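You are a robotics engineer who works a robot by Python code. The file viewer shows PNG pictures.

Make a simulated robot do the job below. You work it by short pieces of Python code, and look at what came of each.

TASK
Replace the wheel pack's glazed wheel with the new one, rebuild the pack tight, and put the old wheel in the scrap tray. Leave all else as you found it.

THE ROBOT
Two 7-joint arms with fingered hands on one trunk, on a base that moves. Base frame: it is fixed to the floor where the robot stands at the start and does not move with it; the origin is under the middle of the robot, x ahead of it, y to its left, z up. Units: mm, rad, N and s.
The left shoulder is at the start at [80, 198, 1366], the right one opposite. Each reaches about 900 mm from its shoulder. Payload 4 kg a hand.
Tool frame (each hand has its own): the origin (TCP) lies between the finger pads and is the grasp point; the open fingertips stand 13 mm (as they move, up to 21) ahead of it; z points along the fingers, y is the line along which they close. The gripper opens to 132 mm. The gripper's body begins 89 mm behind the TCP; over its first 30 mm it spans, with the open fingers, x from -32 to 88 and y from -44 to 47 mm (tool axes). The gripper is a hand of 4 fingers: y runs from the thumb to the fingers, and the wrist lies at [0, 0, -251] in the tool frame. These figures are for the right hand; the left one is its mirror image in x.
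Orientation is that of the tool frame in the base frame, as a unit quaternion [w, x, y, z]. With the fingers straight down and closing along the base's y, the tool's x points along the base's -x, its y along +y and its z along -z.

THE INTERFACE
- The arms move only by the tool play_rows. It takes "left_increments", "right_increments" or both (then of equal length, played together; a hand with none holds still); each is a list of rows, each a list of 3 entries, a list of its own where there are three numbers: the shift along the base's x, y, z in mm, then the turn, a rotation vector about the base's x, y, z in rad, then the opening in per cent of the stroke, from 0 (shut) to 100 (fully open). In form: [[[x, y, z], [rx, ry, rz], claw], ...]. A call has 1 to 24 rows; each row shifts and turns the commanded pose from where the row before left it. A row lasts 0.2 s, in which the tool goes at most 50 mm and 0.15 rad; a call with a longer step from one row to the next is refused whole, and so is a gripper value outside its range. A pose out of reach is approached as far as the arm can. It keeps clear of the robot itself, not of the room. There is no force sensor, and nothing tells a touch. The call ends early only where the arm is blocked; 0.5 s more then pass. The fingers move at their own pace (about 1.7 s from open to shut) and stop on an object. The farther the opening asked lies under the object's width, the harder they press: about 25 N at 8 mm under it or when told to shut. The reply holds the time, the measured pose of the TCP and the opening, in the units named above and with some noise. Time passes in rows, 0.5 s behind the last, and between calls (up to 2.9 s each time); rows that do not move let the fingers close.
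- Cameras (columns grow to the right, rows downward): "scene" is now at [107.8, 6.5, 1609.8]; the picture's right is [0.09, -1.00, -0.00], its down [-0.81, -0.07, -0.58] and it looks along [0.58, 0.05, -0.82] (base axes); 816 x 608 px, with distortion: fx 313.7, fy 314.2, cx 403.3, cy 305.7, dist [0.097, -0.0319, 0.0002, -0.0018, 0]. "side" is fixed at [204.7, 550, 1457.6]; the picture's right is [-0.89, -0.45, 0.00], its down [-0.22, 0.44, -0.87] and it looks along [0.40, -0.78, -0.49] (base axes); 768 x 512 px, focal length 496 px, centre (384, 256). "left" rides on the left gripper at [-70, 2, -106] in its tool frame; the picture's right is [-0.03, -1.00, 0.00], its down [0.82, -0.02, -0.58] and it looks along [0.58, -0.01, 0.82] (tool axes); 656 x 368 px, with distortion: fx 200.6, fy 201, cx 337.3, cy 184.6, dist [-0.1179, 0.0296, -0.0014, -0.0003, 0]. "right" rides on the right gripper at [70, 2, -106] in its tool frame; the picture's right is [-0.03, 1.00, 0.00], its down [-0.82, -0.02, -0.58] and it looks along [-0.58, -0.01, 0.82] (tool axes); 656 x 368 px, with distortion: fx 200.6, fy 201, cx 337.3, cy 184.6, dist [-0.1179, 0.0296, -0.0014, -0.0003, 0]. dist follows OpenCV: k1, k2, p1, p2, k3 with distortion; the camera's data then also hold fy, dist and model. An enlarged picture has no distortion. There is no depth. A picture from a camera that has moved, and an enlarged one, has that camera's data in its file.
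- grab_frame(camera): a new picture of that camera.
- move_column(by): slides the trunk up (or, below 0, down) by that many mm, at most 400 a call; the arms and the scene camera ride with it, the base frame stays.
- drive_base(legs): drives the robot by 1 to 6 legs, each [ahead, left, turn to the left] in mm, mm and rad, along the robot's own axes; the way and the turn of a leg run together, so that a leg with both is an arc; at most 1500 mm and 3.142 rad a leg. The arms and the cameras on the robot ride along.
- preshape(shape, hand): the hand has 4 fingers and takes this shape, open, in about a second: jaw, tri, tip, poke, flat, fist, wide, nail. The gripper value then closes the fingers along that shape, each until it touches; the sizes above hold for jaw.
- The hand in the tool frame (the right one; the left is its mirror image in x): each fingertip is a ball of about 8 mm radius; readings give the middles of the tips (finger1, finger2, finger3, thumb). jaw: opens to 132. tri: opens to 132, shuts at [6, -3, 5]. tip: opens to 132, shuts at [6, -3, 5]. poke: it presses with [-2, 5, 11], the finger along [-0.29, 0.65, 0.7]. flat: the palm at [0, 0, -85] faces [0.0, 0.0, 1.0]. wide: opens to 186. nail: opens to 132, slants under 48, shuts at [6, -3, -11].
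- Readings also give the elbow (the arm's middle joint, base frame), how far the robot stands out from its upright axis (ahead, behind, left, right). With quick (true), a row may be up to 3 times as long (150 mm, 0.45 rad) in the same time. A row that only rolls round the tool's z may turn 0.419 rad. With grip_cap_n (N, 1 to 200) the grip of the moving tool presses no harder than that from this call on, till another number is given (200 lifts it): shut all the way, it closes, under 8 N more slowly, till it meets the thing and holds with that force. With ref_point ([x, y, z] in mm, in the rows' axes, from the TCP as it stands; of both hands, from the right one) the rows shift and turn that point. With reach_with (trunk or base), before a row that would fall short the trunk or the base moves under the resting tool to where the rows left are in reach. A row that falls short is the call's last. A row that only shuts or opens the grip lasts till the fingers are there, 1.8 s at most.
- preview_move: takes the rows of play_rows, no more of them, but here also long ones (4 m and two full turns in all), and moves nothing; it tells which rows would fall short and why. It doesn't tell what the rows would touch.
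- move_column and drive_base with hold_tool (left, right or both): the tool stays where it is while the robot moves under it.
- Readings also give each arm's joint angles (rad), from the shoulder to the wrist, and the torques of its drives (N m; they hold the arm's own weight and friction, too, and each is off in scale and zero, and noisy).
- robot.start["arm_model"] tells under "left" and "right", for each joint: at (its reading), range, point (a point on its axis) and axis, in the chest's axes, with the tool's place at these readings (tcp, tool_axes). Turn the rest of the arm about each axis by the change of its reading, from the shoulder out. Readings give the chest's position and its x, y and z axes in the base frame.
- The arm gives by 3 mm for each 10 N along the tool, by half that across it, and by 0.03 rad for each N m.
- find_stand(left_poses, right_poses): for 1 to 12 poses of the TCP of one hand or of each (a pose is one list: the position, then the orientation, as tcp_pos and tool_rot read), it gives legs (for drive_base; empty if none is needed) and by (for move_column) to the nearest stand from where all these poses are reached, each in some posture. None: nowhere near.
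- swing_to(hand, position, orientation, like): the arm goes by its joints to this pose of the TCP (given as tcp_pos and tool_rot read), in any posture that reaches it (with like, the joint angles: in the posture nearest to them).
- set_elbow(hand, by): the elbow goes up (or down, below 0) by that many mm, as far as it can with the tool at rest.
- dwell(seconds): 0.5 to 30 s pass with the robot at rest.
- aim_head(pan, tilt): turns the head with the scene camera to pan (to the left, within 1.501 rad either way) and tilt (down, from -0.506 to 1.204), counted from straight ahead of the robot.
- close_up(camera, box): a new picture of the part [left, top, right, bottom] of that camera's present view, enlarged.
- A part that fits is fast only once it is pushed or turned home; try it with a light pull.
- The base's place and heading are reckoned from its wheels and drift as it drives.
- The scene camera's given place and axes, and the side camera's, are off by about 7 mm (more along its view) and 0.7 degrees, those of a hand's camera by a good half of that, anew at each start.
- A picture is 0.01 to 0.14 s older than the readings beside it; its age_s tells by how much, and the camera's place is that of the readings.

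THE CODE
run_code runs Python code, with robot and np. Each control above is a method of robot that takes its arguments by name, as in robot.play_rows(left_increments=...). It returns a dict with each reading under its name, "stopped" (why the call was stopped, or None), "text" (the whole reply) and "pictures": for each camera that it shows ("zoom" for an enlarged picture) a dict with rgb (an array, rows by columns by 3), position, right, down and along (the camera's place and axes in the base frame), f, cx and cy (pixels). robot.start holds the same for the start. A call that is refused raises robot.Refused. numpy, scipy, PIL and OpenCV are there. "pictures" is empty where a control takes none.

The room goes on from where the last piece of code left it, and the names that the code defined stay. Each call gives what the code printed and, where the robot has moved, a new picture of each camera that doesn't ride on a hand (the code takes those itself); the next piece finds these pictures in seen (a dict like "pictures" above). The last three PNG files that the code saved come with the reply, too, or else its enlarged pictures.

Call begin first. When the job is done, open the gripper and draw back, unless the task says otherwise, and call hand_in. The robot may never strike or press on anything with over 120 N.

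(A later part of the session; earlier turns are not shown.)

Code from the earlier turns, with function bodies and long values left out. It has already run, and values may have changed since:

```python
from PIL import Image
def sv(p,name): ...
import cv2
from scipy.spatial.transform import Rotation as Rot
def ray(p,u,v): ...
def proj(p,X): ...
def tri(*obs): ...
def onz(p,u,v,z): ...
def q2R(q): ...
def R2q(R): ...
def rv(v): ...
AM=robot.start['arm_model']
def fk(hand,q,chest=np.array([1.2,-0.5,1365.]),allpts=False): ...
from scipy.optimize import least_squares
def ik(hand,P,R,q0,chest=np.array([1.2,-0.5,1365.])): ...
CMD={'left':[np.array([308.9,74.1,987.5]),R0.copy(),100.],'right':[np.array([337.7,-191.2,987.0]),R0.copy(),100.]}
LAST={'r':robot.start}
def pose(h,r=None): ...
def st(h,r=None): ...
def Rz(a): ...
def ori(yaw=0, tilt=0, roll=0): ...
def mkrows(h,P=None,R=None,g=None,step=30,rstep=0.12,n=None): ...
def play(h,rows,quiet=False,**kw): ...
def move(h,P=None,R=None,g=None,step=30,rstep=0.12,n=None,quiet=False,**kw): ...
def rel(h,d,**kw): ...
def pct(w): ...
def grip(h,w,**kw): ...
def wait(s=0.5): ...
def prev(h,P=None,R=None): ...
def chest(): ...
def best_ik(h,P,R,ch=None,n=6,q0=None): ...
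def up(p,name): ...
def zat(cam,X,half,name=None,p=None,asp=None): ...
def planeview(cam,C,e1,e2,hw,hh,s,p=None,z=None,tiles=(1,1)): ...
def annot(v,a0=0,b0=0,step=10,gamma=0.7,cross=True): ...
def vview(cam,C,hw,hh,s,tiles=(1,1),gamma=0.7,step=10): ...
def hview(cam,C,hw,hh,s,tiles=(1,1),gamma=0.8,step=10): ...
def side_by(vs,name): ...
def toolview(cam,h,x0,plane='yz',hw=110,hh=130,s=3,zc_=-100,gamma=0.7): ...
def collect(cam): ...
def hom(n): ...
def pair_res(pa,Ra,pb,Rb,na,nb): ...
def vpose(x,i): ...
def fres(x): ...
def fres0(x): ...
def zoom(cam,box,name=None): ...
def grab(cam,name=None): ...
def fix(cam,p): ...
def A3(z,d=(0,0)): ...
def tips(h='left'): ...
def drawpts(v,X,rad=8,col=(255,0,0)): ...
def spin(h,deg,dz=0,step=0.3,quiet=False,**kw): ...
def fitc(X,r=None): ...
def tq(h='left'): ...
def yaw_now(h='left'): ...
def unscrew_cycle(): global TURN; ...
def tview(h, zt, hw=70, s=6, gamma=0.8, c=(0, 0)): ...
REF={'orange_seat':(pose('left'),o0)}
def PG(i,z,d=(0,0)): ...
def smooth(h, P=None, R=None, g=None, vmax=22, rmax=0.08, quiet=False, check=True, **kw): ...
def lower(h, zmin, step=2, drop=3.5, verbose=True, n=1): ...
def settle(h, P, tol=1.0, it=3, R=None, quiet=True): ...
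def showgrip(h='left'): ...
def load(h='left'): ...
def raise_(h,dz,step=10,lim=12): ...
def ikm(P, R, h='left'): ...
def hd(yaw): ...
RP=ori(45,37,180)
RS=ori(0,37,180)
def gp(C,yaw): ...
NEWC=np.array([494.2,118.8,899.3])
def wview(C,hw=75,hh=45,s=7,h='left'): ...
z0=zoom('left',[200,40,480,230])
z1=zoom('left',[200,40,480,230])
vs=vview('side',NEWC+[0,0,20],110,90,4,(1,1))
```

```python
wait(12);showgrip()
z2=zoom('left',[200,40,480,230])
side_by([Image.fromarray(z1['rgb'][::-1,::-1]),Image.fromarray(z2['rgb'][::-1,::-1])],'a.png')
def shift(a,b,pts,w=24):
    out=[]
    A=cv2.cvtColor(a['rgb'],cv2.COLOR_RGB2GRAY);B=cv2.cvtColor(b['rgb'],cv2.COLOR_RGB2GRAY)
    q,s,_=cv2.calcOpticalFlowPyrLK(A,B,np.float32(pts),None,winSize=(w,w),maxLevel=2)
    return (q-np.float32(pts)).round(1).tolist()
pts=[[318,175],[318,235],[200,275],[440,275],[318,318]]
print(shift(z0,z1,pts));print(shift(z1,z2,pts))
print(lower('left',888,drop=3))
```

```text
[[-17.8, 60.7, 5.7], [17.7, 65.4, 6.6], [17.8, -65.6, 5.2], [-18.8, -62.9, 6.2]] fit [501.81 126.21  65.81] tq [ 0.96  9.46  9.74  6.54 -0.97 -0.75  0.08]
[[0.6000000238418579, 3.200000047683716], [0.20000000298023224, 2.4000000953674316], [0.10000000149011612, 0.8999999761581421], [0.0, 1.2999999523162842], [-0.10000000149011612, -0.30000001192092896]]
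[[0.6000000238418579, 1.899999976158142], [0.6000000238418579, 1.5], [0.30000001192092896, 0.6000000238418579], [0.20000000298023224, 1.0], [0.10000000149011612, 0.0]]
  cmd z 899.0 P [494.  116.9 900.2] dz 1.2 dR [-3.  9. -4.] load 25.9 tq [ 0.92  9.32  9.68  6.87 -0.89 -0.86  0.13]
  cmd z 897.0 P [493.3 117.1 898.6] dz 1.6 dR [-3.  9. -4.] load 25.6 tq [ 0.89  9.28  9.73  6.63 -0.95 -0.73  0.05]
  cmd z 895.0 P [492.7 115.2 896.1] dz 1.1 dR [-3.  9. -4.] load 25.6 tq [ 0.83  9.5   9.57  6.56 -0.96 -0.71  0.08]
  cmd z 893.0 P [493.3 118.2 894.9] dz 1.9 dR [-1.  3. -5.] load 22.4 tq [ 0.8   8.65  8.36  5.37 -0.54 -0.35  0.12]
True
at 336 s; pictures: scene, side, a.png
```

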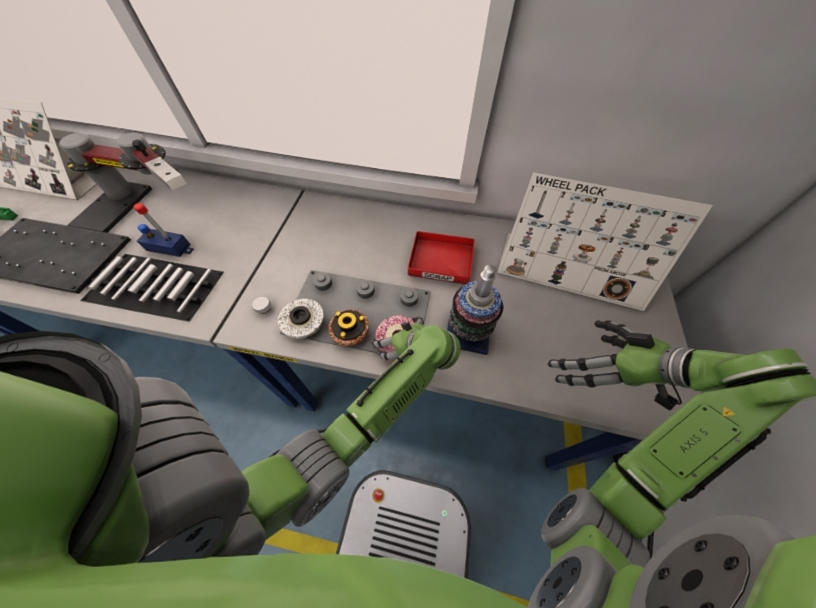

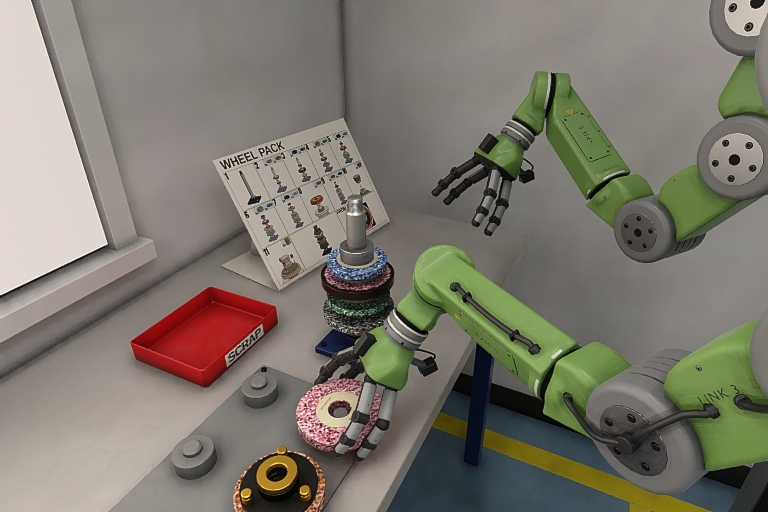

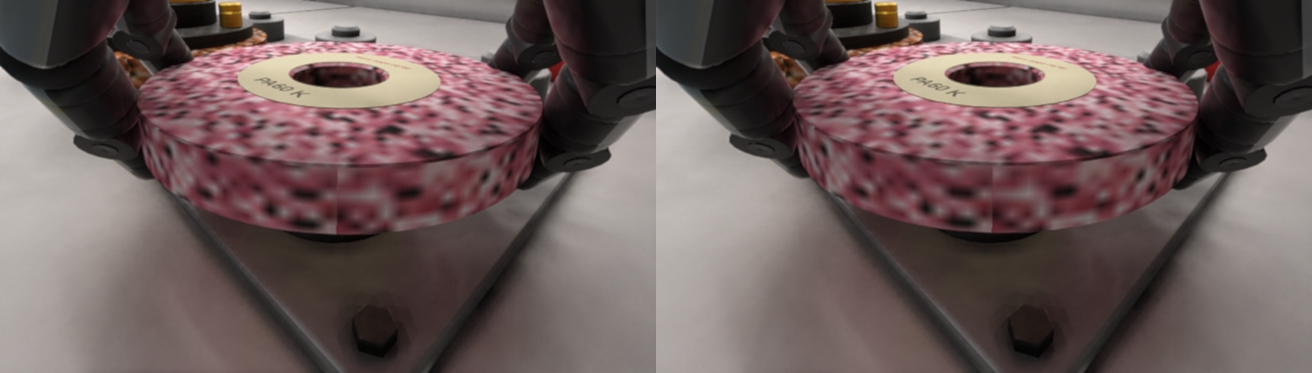

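```python
grip('left',132)
smooth('left',CMD['left'][0]+[0,0,50],vmax=15)
smooth('left',[480,80,1050],ori(30,37,180))
smooth('left',[450,-71.5,1075],RS)
OLDC=A3(1004.5)
smooth('left',gp(OLDC,0)+[-15,0,60],vmax=15);settle('left',gp(OLDC,0)+[-15,0,60],1.2)
vb=vview('right',A3(1080),130,110,3.5,(2,2));drawpts(vb,tips());vs=vview('side',A3(1080),110,110,3.5,(1,1));side_by([vb,vs],'b.png')
v=vview('left',A3(1040),85,70,5,(1,1));v['im'].save('a.png');print(v['pos'],v['D'])
```

```text
left t 337.1 P [493.4 116.9 894.4] dP [0.06 0.5  1.37] dR(mrad) [-2.  7. -6.] w 131.8 q [-0.55 -0.26  0.62  1.25  1.98  1.76  2.38] stop None
left t 338.4 P [493.9 117.  944. ] dP [0.56 0.6  0.97] dR(mrad) [-2.  7. -6.] w 131.8 q [-0.55 -0.31  0.73  1.32  1.91  1.91  2.22] stop None
left t 340.4 P [ 479.4   81.  1051.6] dP [-0.6  1.   1.6] dR(mrad) [-1.  3. -1.] w 131.8 q [-0.62 -0.47  0.99  1.51  1.85  2.09  1.83] stop None
left t 343.1 P [ 451.1  -71.8 1076.4] dP [ 1.1 -0.3  1.4] dR(mrad) [2. 1. 1.] w 131.8 q [-0.89 -0.38  0.98  1.49  1.98  2.01  1.64] stop None
left t 345.6 P [ 551.7  -71.1 1061.5] dP [0.1 0.6 0.8] dR(mrad) [2. 0. 1.] w 131.8 q [-0.7  -0.09  0.83  1.27  2.17  1.81  1.62] stop None
left t 346.6 P [ 551.5  -71.1 1061.8] dP [-0.1  0.6  1.1] dR(mrad) [-0.  0.  0.] w 131.8 q [-0.7  -0.09  0.83  1.27  2.17  1.81  1.62] stop None
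[ 431.14  -70.58 1108.27] 136.46945166659205
at 347 s; pictures: scene, side, b.png, a.png
```

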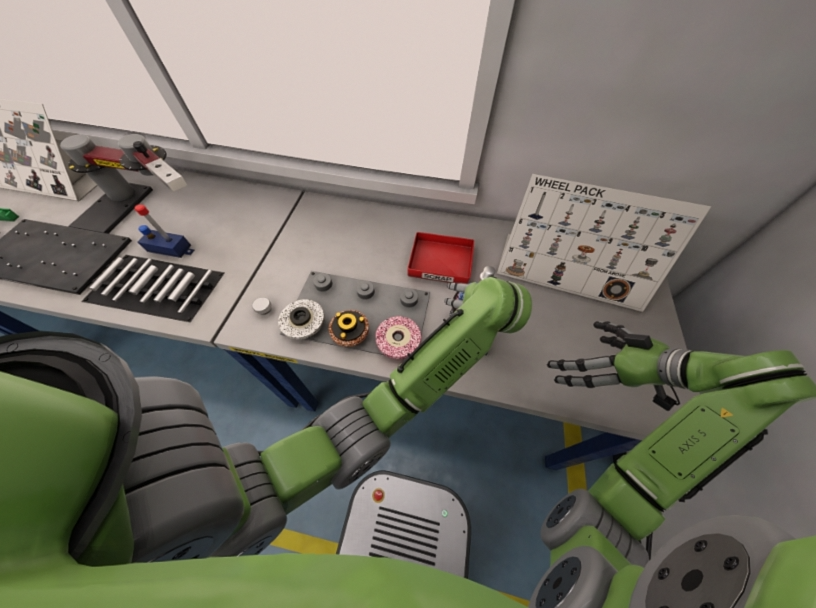

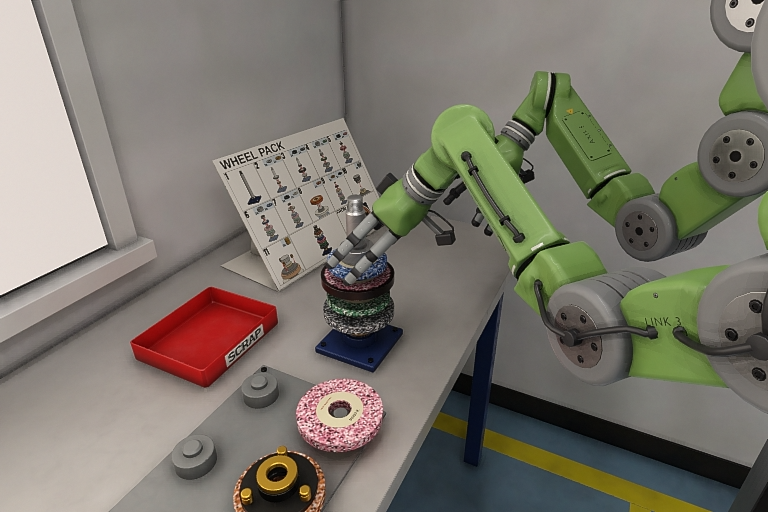

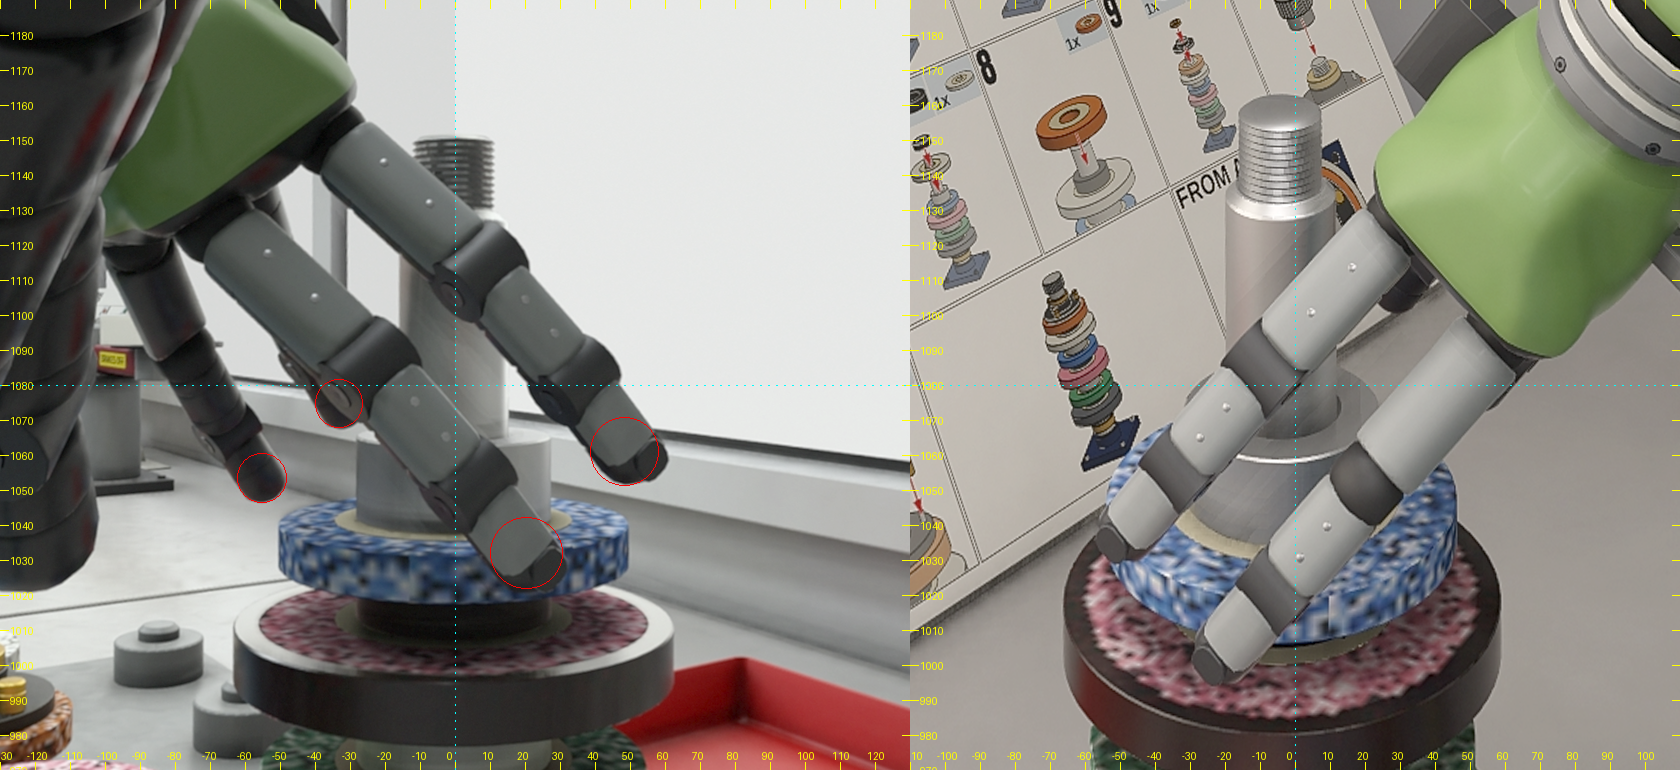

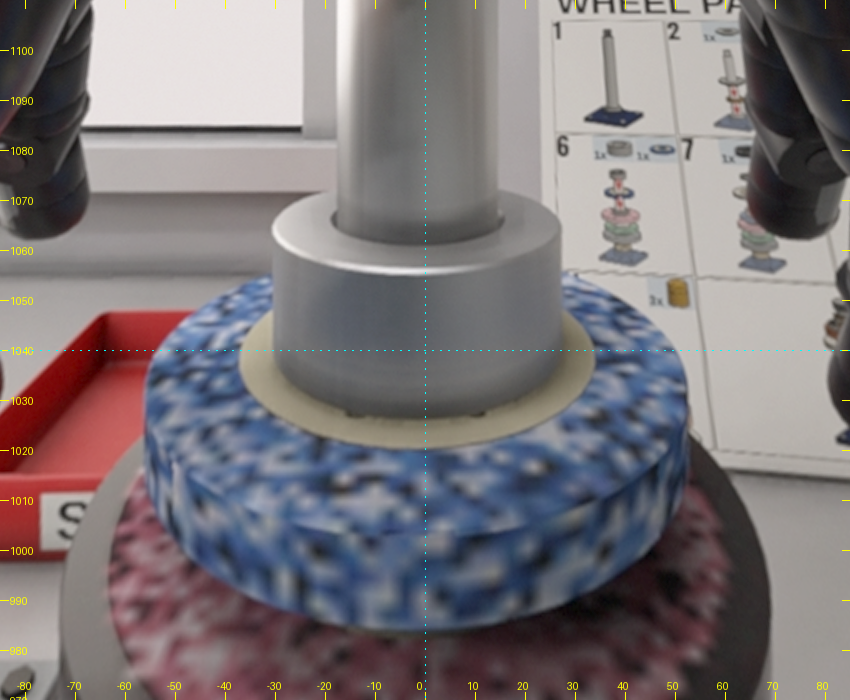

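```python
smooth('left',CMD['left'][0]+[14.5,0.5,0],vmax=8);print(tq())
for dz in (-20,-15,-15,-11):
    smooth('left',CMD['left'][0]+[0,0,dz],vmax=8);print(tq())
wait();st('left');print(tips())
vb=vview('right',A3(1060),130,110,3.5,(2,2));drawpts(vb,tips());vs=vview('side',A3(1060),110,110,3.5,(1,1));side_by([vb,vs],'b.png')
up(grab('left'),'a.png')
```

```text
left t 347.6 P [ 565.5  -70.7 1063.3] dP [-0.6  0.5  2.6] dR(mrad) [-0.  0.  0.] w 131.8 q [-0.68 -0.05  0.81  1.24  2.19  1.79  1.62] stop None
[ 1.37 12.43  9.7   5.17 -0.07 -0.66  0.08]
left t 348.7 P [ 566.5  -70.  1041.6] dP [0.4 1.2 0.9] dR(mrad) [2. 0. 1.] w 131.8 q [-0.68 -0.04  0.77  1.23  2.22  1.73  1.66] stop None
[ 1.16 11.98  9.98  5.7  -0.09 -0.61  0.09]
left t 349.9 P [ 565.7  -70.2 1026.6] dP [-0.4  1.   0.9] dR(mrad) [-0.  0.  0.] w 131.8 q [-0.67 -0.04  0.74  1.23  2.24  1.68  1.7 ] stop None
[ 0.49 12.19  9.57  5.32 -0.25 -0.49  0.14]
left t 350.8 P [ 567.6  -71.6 1012.8] dP [ 1.5 -0.4  2.1] dR(mrad) [2. 0. 1.] w 131.8 q [-0.68 -0.04  0.7   1.22  2.25  1.64  1.73] stop None
[ 0.8  11.92  9.82  5.63 -0.16 -0.6   0.09]
left t 351.7 P [ 567.7  -70.8 1000.5] dP [1.6 0.4 0.8] dR(mrad) [2. 0. 1.] w 131.8 q [-0.67 -0.03  0.68  1.21  2.27  1.61  1.75] stop None
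[ 0.52 12.49  9.91  5.43 -0.22 -0.48  0.13]
left t 352.2 P [ 567.7  -71.  1000.8] dP [1.6 0.2 1.1] dR(mrad) [-0.  0.  0.] w 131.8 q [-0.67 -0.03  0.68  1.21  2.27  1.61  1.75] stop None
[[ 556.27 -145.1   986.56]
 [ 585.21 -144.5  1007.47]
 [ 584.97    3.4  1008.29]
 [ 556.83    3.1   985.48]]
at 352 s; pictures: scene, side, b.png, a.png
```

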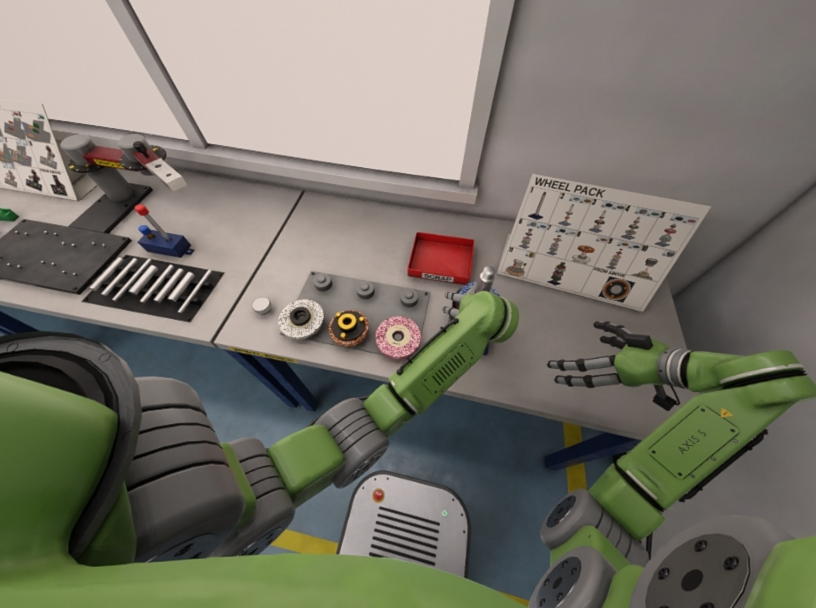

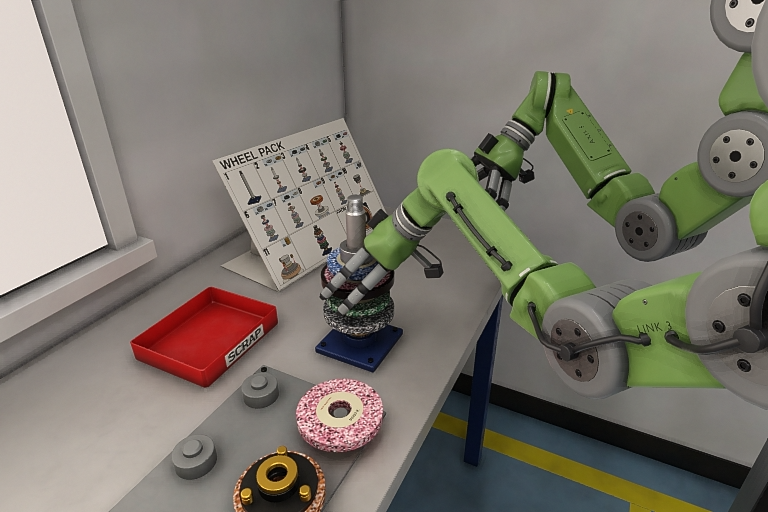

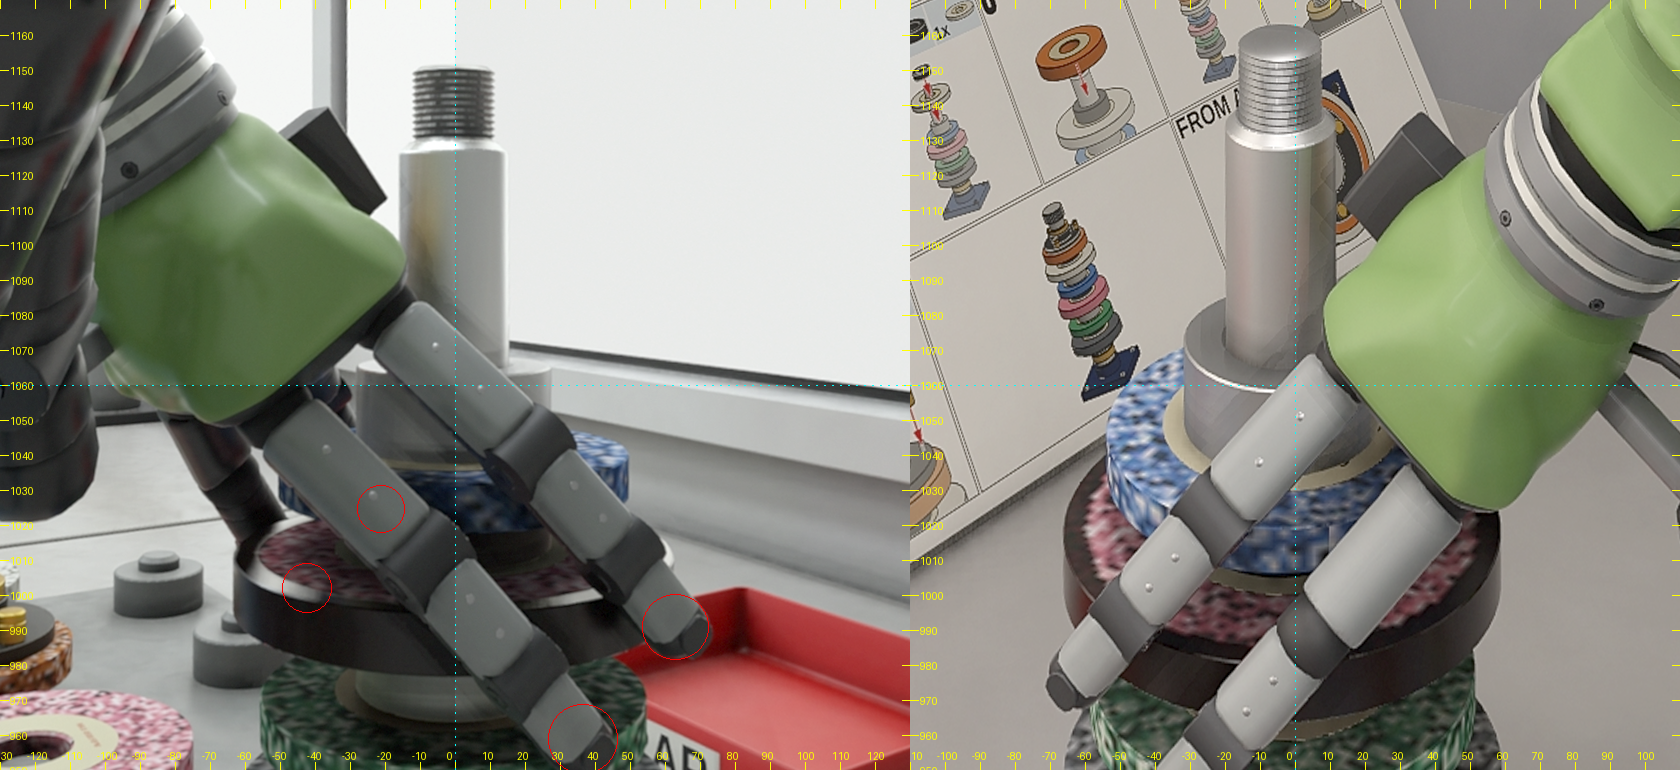

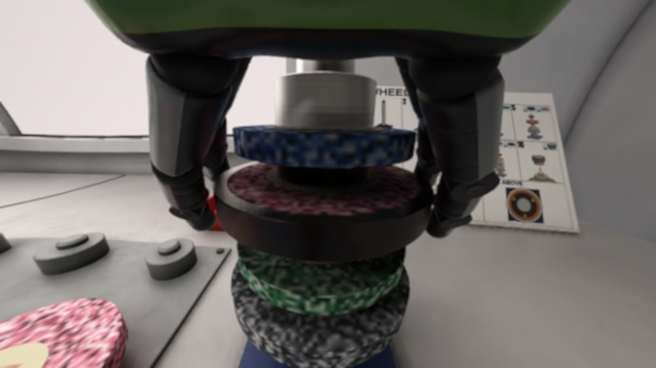

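```python
rel('left',[-0.5,0,-1.2],quiet=True)
grip('left',0,grip_cap_n=10);wait();showgrip()
grip('left',0,grip_cap_n=200);wait();showgrip();st('left');print(tips())
BOX=[200,70,480,300]
def flip(z): return Image.fromarray((255*(z['rgb'][::-1,::-1]/255.)**0.7).astype(np.uint8))
z0=zoom('left',BOX);REF['pink_seat']=(pose('left'),z0)
raise_('left',13,step=8,lim=22);wait();showgrip()
z1=zoom('left',BOX);side_by([flip(z0),flip(z1)],'a.png')
vb=vview('right',A3(1030),100,70,5,(2,2));vb['im'].save('b.png')
```

```text
left t 354.2 P [567.1 -72.8 999.8] dP [ 1.5 -1.6  1.3] dR(mrad) [ 1.  0. -2.] w 111.4 q [-0.68 -0.03  0.68  1.21  2.27  1.6   1.76] stop None
[[-18.5, 56.8, 5.9], [18.0, 63.4, 6.1], [17.6, -61.0, 6.0], [-19.3, -57.9, 6.4]] fit [582.83 -70.98  62.38] tq [ 0.08 11.8  10.14  6.09  0.24 -0.09  0.05]
left t 355.5 P [567.8 -70.6 997.1] dP [ 2.2  0.6 -1.4] dR(mrad) [-1. -3.  2.] w 99.5 q [-0.68 -0.04  0.67  1.21  2.27  1.59  1.77] stop None
[[-18.2, 53.1, 4.4], [18.1, 63.1, 4.8], [18.3, -58.6, 4.5], [-20.7, -52.3, 5.3]] fit [585.62 -71.76  60.85] tq [-0.81 13.34 11.24  6.76  0.26 -0.34 -0.1 ]
left t 356.0 P [567.8 -70.6 997.1] dP [ 2.2  0.6 -1.4] dR(mrad) [-0. -2.  6.] w 99.1 q [-0.68 -0.04  0.67  1.21  2.27  1.59  1.77] stop None
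[[ 556.27 -123.77  982.62]
 [ 585.53 -133.59 1004.19]
 [ 584.74  -11.89 1004.55]
 [ 554.15  -18.39  980.39]]
  P [567.7 -70.5 997.4] d [ 2.1  0.7 -6.1] dR [1. 3. 4.] load 40.0 w 99.1 tq [-0.74 15.66 14.58  9.75 -0.66 -0.88 -0.09]
  P [ 567.7  -69.3 1000.5] d [  2.1   1.9 -11. ] dR [8. 9. 1.] load 51.1 w 97.3 tq [ 0.35 20.32 18.25 12.55 -1.62 -1.55  0.1 ]
[[-18.4, 49.9, 3.4], [18.1, 63.1, 4.8], [18.3, -58.6, 4.5], [-20.7, -52.3, 5.3]] fit [587.85 -70.04  60.96] tq [-0.04 20.08 18.31 12.66 -1.47 -1.58  0.13]
at 358 s; pictures: scene, side, a.png, b.png
```

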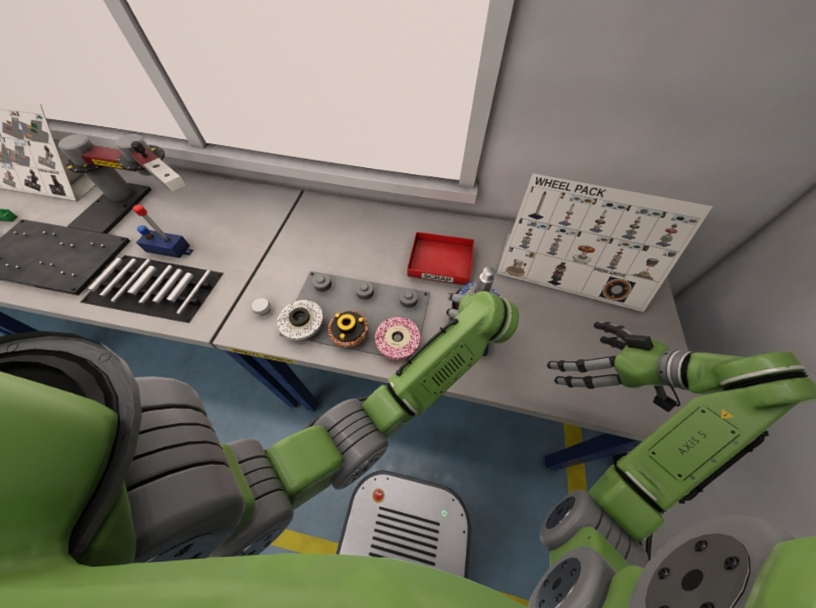

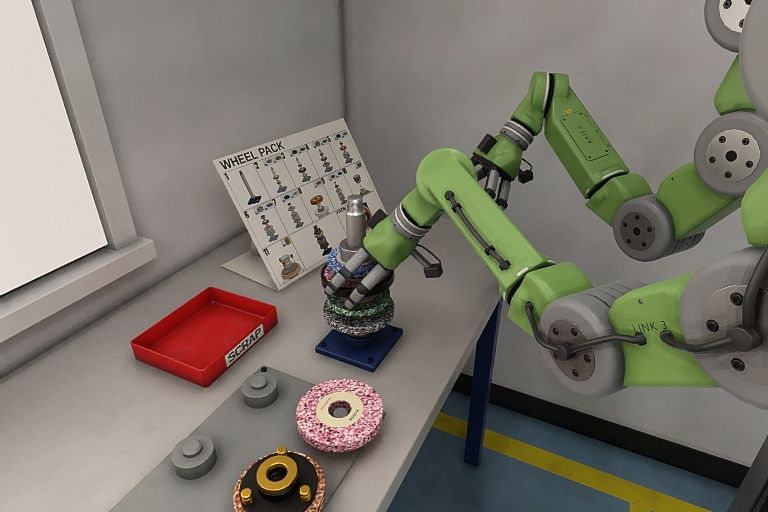

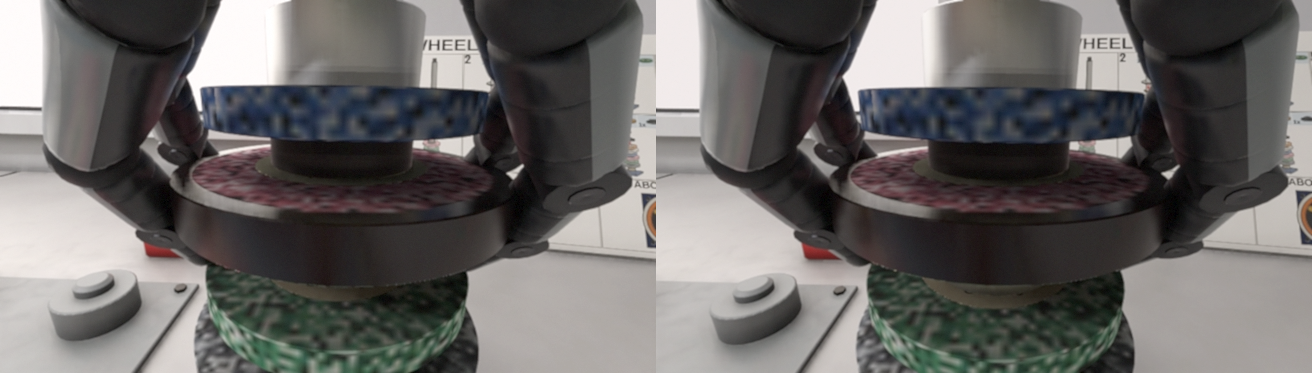

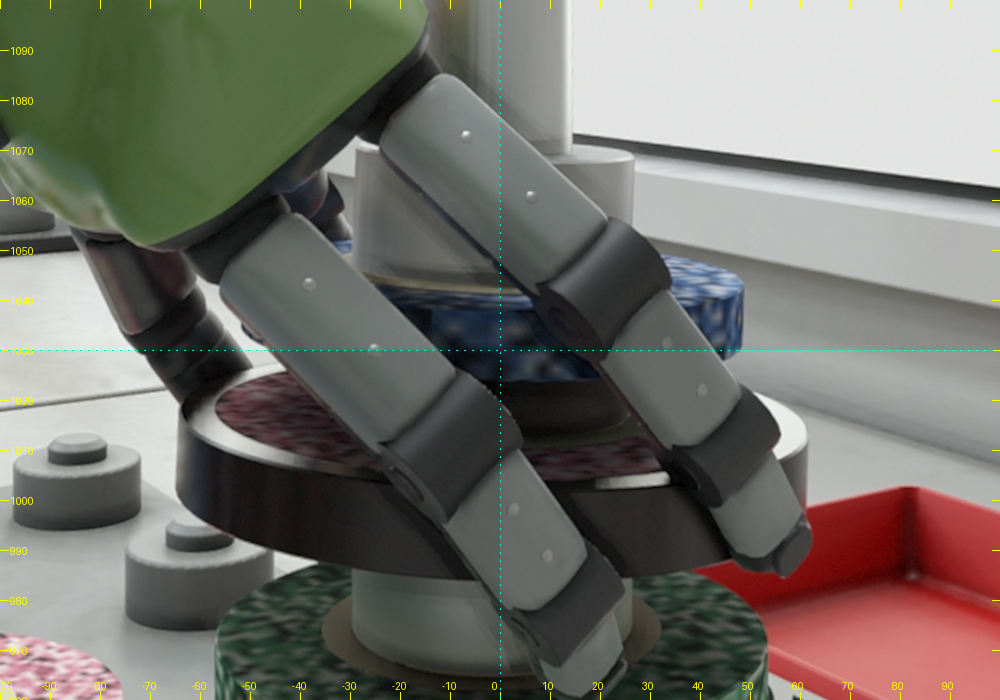

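```python
smooth('left',CMD['left'][0]+[0,0,-13],vmax=5);print(tq())
grip('left',130);wait();st('left');print(tq())
smooth('left',CMD['left'][0]+[0,0,8],vmax=5)
T=gp(OLDC,0)+[0.5,0.7,1.5]
smooth('left',CMD['left'][0]+[0,0,-3.5],vmax=5);settle('left',T,0.9)
print(T)
for w in (122,118,114,110,106):
    grip('left',w,quiet=True);wait();print(w,end=' ');showgrip();st('left')
z0=zoom('left',BOX)
vb=vview('right',A3(1030),100,70,5,(2,2));drawpts(vb,tips());vb['im'].save('b.png');flip(z0).save('a.png')
```

```text
left t 358.8 P [567.2 -71.2 998.1] dP [ 1.6 -0.  -0.4] dR(mrad) [4. 3. 1.] w 97.0 q [-0.68 -0.04  0.68  1.22  2.27  1.6   1.76] stop None
[-0.76 12.54 11.07  7.32  0.27 -0.38  0.04]
left t 360.5 P [ 564.9  -69.9 1000.3] dP [-0.7  1.3  1.8] dR(mrad) [ 3.  3. -1.] w 129.2 q [-0.68 -0.04  0.68  1.22  2.27  1.61  1.76] stop None
left t 361.0 P [ 565.   -69.8 1000.2] dP [-0.6  1.4  1.7] dR(mrad) [ 3.  3. -1.] w 129.0 q [-0.68 -0.04  0.68  1.22  2.27  1.61  1.76] stop None
[ 0.88 11.85  9.68  5.66 -0.18 -0.54  0.09]
left t 361.9 P [ 565.6  -70.2 1007.5] dP [0. 1. 1.] dR(mrad) [ 3.  0. -1.] w 129.0 q [-0.68 -0.04  0.69  1.23  2.26  1.63  1.74] stop None
left t 362.8 P [ 566.2  -71.3 1003.8] dP [ 0.6 -0.1  0.8] dR(mrad) [-1.  3. -3.] w 129.0 q [-0.68 -0.04  0.68  1.22  2.26  1.62  1.75] stop None
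left t 366.0 P [ 567.   -72.3 1001.8] dP [-0.77  1.21  1.46] dR(mrad) [-1.  3. -3.] w 129.0 q [-0.68 -0.02  0.68  1.21  2.26  1.61  1.76] stop None
[ 567.1  -71.  1002.2]
122 [[-17.8, 65.3, 6.4], [18.4, 67.1, 6.4], [17.7, -68.6, 5.1], [-18.5, -69.0, 6.0]] fit [572.54 -70.83  69.03] tq [ 1.16 12.97  9.84  5.51 -0.16 -0.82  0.1 ]
left t 367.4 P [ 567.3  -72.1 1002.1] dP [-0.47  1.41  1.76] dR(mrad) [ 1.  0. -2.] w 122.7 q [-0.68 -0.02  0.68  1.21  2.27  1.61  1.76] stop None
118 [[-18.0, 62.8, 6.8], [18.3, 64.9, 6.1], [18.5, -66.8, 5.7], [-17.9, -66.1, 7.6]] fit [576.07 -71.26  66.75] tq [ 0.73 12.89  9.73  5.57 -0.18 -0.71  0.14]
left t 368.8 P [ 568.7  -72.5 1002.5] dP [0.93 1.01 2.16] dR(mrad) [ 1.  0. -2.] w 120.1 q [-0.68 -0.02  0.68  1.21  2.27  1.61  1.76] stop None
114 [[-17.8, 61.7, 6.6], [18.2, 64.1, 5.7], [17.9, -66.6, 7.0], [-17.7, -64.4, 7.3]] fit [578.05 -71.22  65.95] tq [ 0.9  12.62 10.37  6.19 -0.17 -0.85  0.1 ]
left t 370.1 P [ 568.7  -72.5 1002.3] dP [0.93 1.01 1.96] dR(mrad) [ 3.  0. -1.] w 118.5 q [-0.68 -0.02  0.67  1.21  2.26  1.61  1.76] stop None
110 [[-18.2, 59.9, 7.1], [18.2, 64.1, 5.7], [18.6, -64.7, 7.6], [-19.0, -63.2, 7.4]] fit [578.9  -71.17  64.95] tq [ 0.37 13.04 10.66  6.41 -0.07 -0.83  0.11]
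left t 371.3 P [ 568.7  -72.2 1002. ] dP [0.93 1.31 1.66] dR(mrad) [ 3. -2. -1.] w 117.4 q [-0.68 -0.02  0.67  1.21  2.26  1.61  1.76] stop None
106 [[-18.2, 59.9, 7.1], [18.2, 64.1, 5.7], [18.3, -63.9, 7.0], [-19.0, -63.2, 7.4]] fit [576.31 -70.88  64.64] tq [ 0.87 13.44 10.95  6.8  -0.35 -1.01  0.05]
left t 372.1 P [ 567.1  -71.7 1001.2] dP [-0.67  1.81  0.86] dR(mrad) [-1.  0.  2.] w 117.0 q [-0.68 -0.03  0.67  1.21  2.27  1.6   1.76] stop None
at 372 s; pictures: scene, side, b.png, a.png
```

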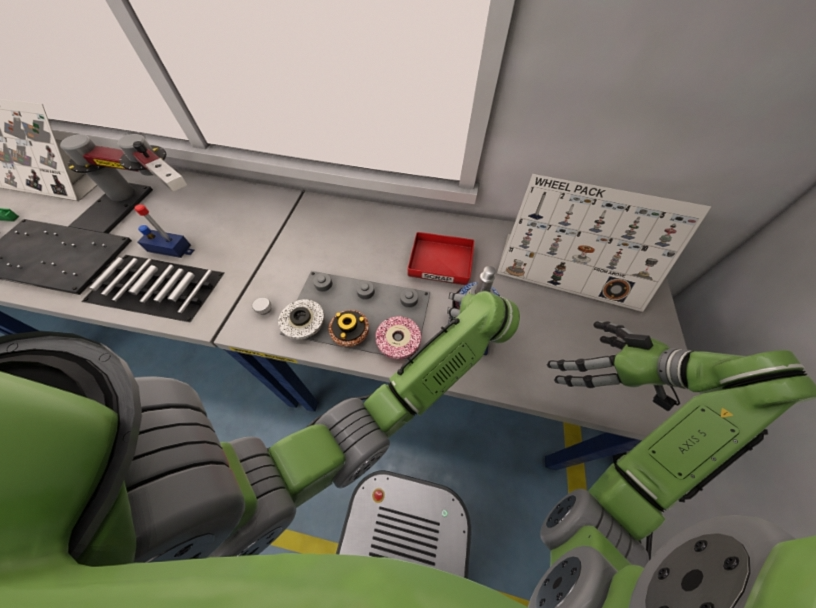

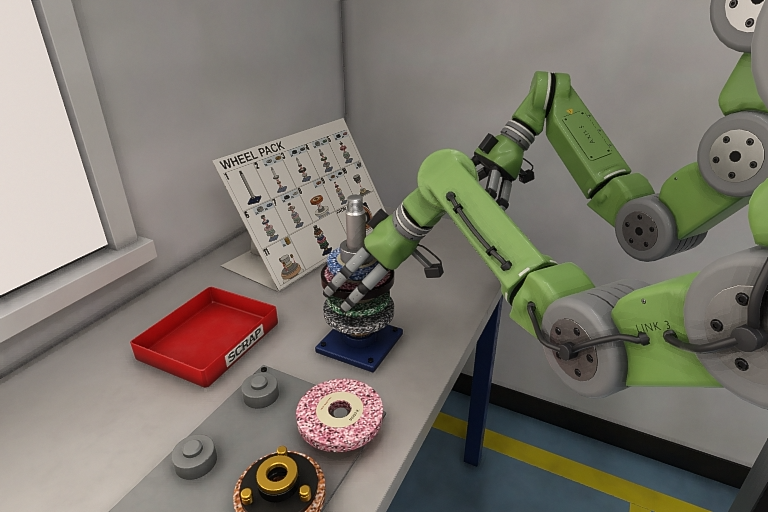

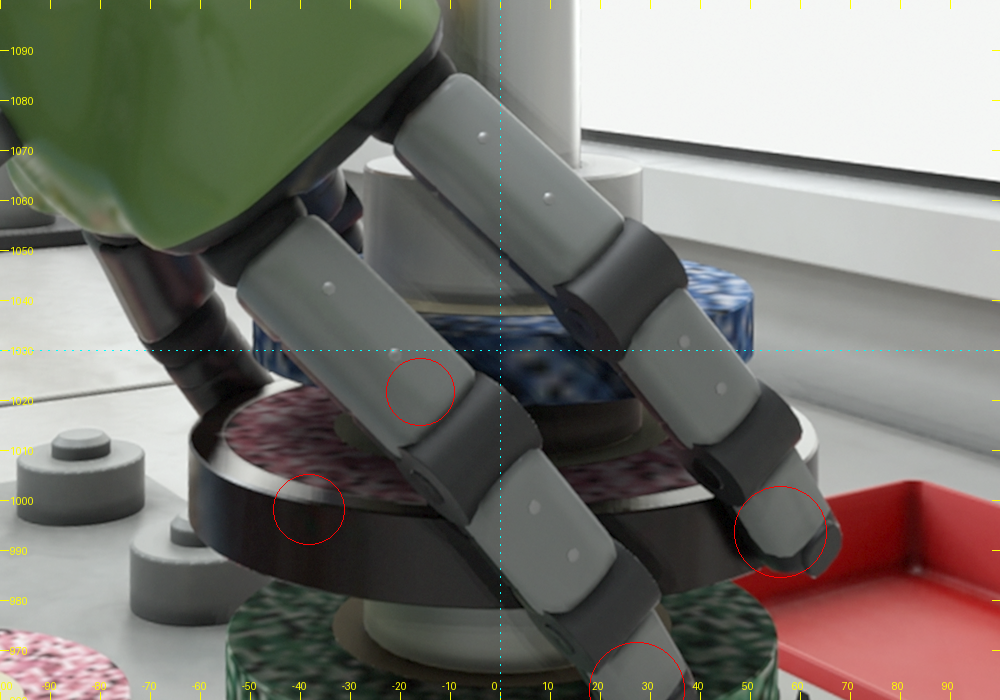

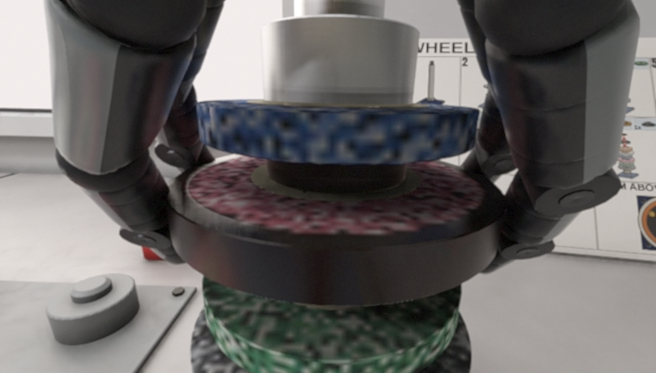

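```python
print(load())
raise_('left',21,step=8,lim=20);wait();showgrip()
z1=zoom('left',BOX);side_by([flip(z0),flip(z1)],'a.png')
vb=vview('right',A3(1030),100,70,5,(2,2));vb['im'].save('b.png')
```

```text
31.19
  P [ 566.3  -71.5 1003.1] d [-1.47  2.01 -2.24] dR [2. 1. 1.] load 45.7 w 116.8 tq [ 0.91 19.43 15.88 10.35 -1.34 -2.26  0.04]
  P [ 568.   -72.2 1009.9] d [ 0.23  1.31 -3.44] dR [-0.  0.  0.] load 47.0 w 116.8 tq [ 1.16 19.86 16.51 10.67 -1.37 -2.58  0.04]
  P [ 567.6  -72.6 1018.7] d [-0.17  0.91 -2.64] dR [-0.  3.  0.] load 47.2 w 116.8 tq [ 1.25 20.22 16.45 10.52 -1.3  -2.55  0.03]
[[-18.2, 59.9, 7.1], [18.2, 64.1, 5.7], [18.3, -63.9, 7.0], [-19.0, -63.2, 7.4]] fit [576.79 -71.81  64.65] tq [ 1.21 20.03 16.44 10.55 -1.34 -2.59  0.04]
at 375 s; pictures: scene, side, a.png, b.png
```

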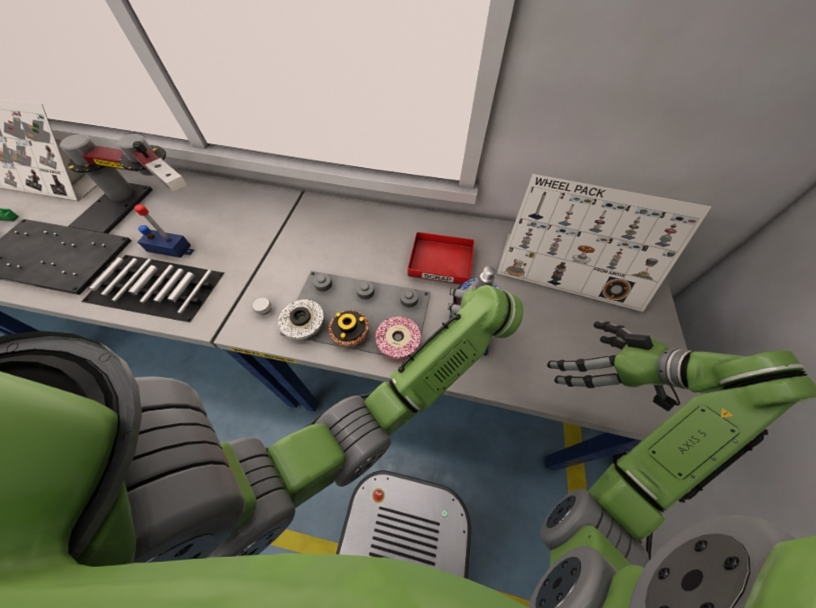

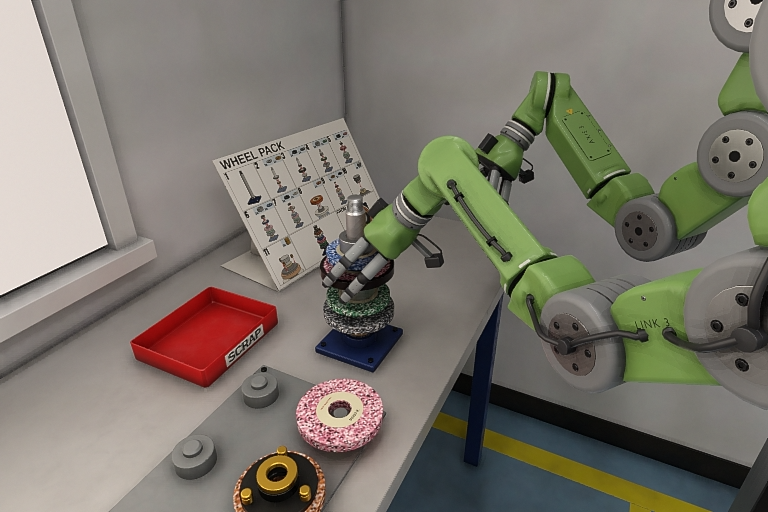

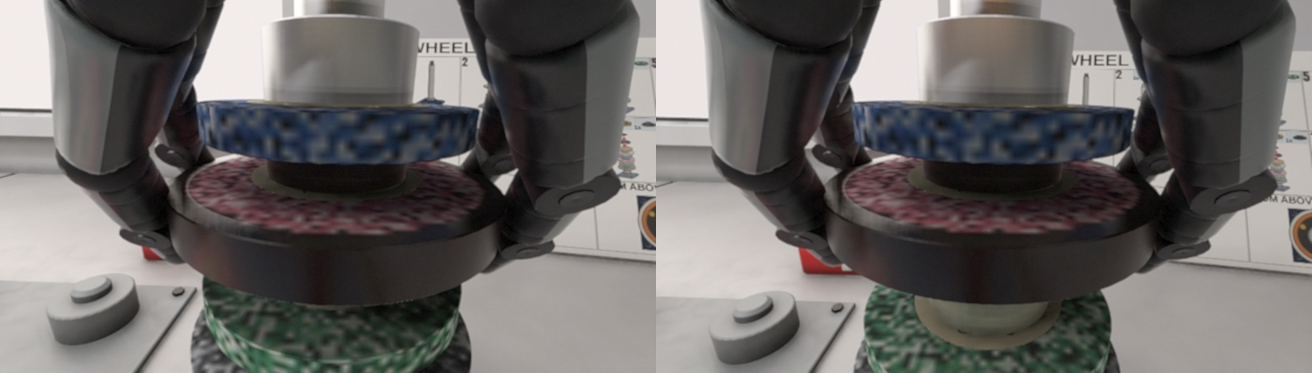

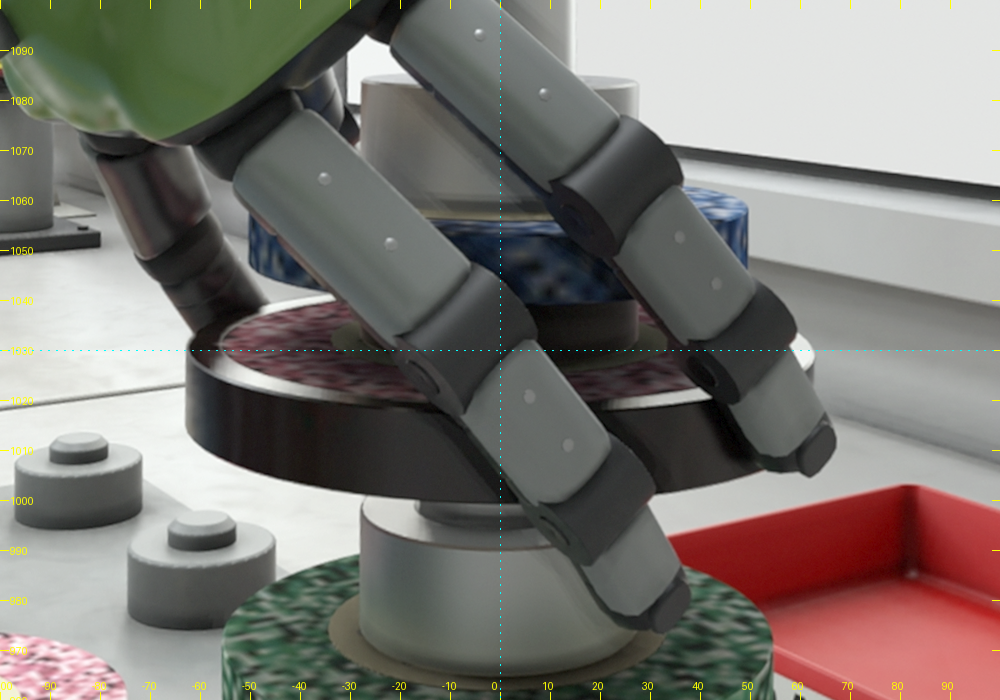

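```python
PTS=[[318,235],[250,238],[400,238],[318,152]]
def slip(z_ref,pts=PTS,box=BOX):
    z=zoom('left',box);s=np.array(shift(z_ref,z,pts,w=31));return s,z
def raise_watch(dz,z_ref,step=20,lim=8,pts=PTS):
    z1=CMD['left'][0][2]+dz;l0=load()
    while CMD['left'][0][2]<z1-1e-6:
        s=min(step,z1-CMD['left'][0][2]);smooth('left',CMD['left'][0]+[0,0,s],vmax=8,quiet=True);P,R=pose('left')
        sh,z=slip(z_ref,pts);print('P',P,'d',P-CMD['left'][0],'dR',np.round(1000*Rot.from_matrix(R@CMD['left'][1].T).as_rotvec()),'load %.1f'%load(),'w',LAST['r']['left_grip_width'],tq(),'slip',sh.ravel())
        if np.abs(sh[:3]).max()>lim or load()>l0+10: print('CHECK');break
    return z
z2=raise_watch(100,z0)
side_by([flip(z0),flip(z2)],'a.png')
vb=vview('right',A3(1130),100,70,5,(2,2));vb['im'].save('b.png')
```

```text
P [ 566.9  -72.1 1042.2] d [-0.87  1.41  0.86] dR [2. 3. 1.] load 45.9 w 116.8 [ 0.84 19.95 16.08  9.87 -1.18 -2.37  0.04] slip [3.3 1.6 1.1 1.5 2.2 1.1 0.1 1.9]
P [ 566.   -72.9 1060.7] d [-1.77  0.61 -0.64] dR [2. 0. 1.] load 47.1 w 116.8 [ 0.72 20.04 16.55 10.47 -1.21 -2.67  0.08] slip [3.6 2.2 1.6 2.1 2.4 1.8 0.1 3. ]
P [ 568.   -72.7 1080.6] d [ 0.23  0.81 -0.74] dR [-0.  5.  0.] load 49.4 w 116.9 [ 0.89 21.43 17.33 10.68 -1.22 -3.15  0.04] slip [3.6 2.9 2.2 2.5 2.6 3.  0.7 3.4]
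P [ 567.5  -71.5 1101.4] d [-0.27  2.01  0.06] dR [2. 3. 1.] load 47.5 w 116.8 [ 0.88 20.92 16.67  9.91 -1.2  -2.7   0.04] slip [  3.5   4.6   2.8   4.3 -10.   12.4   0.9   5.3]
CHECK
at 381 s; pictures: scene, side, a.png, b.png
```

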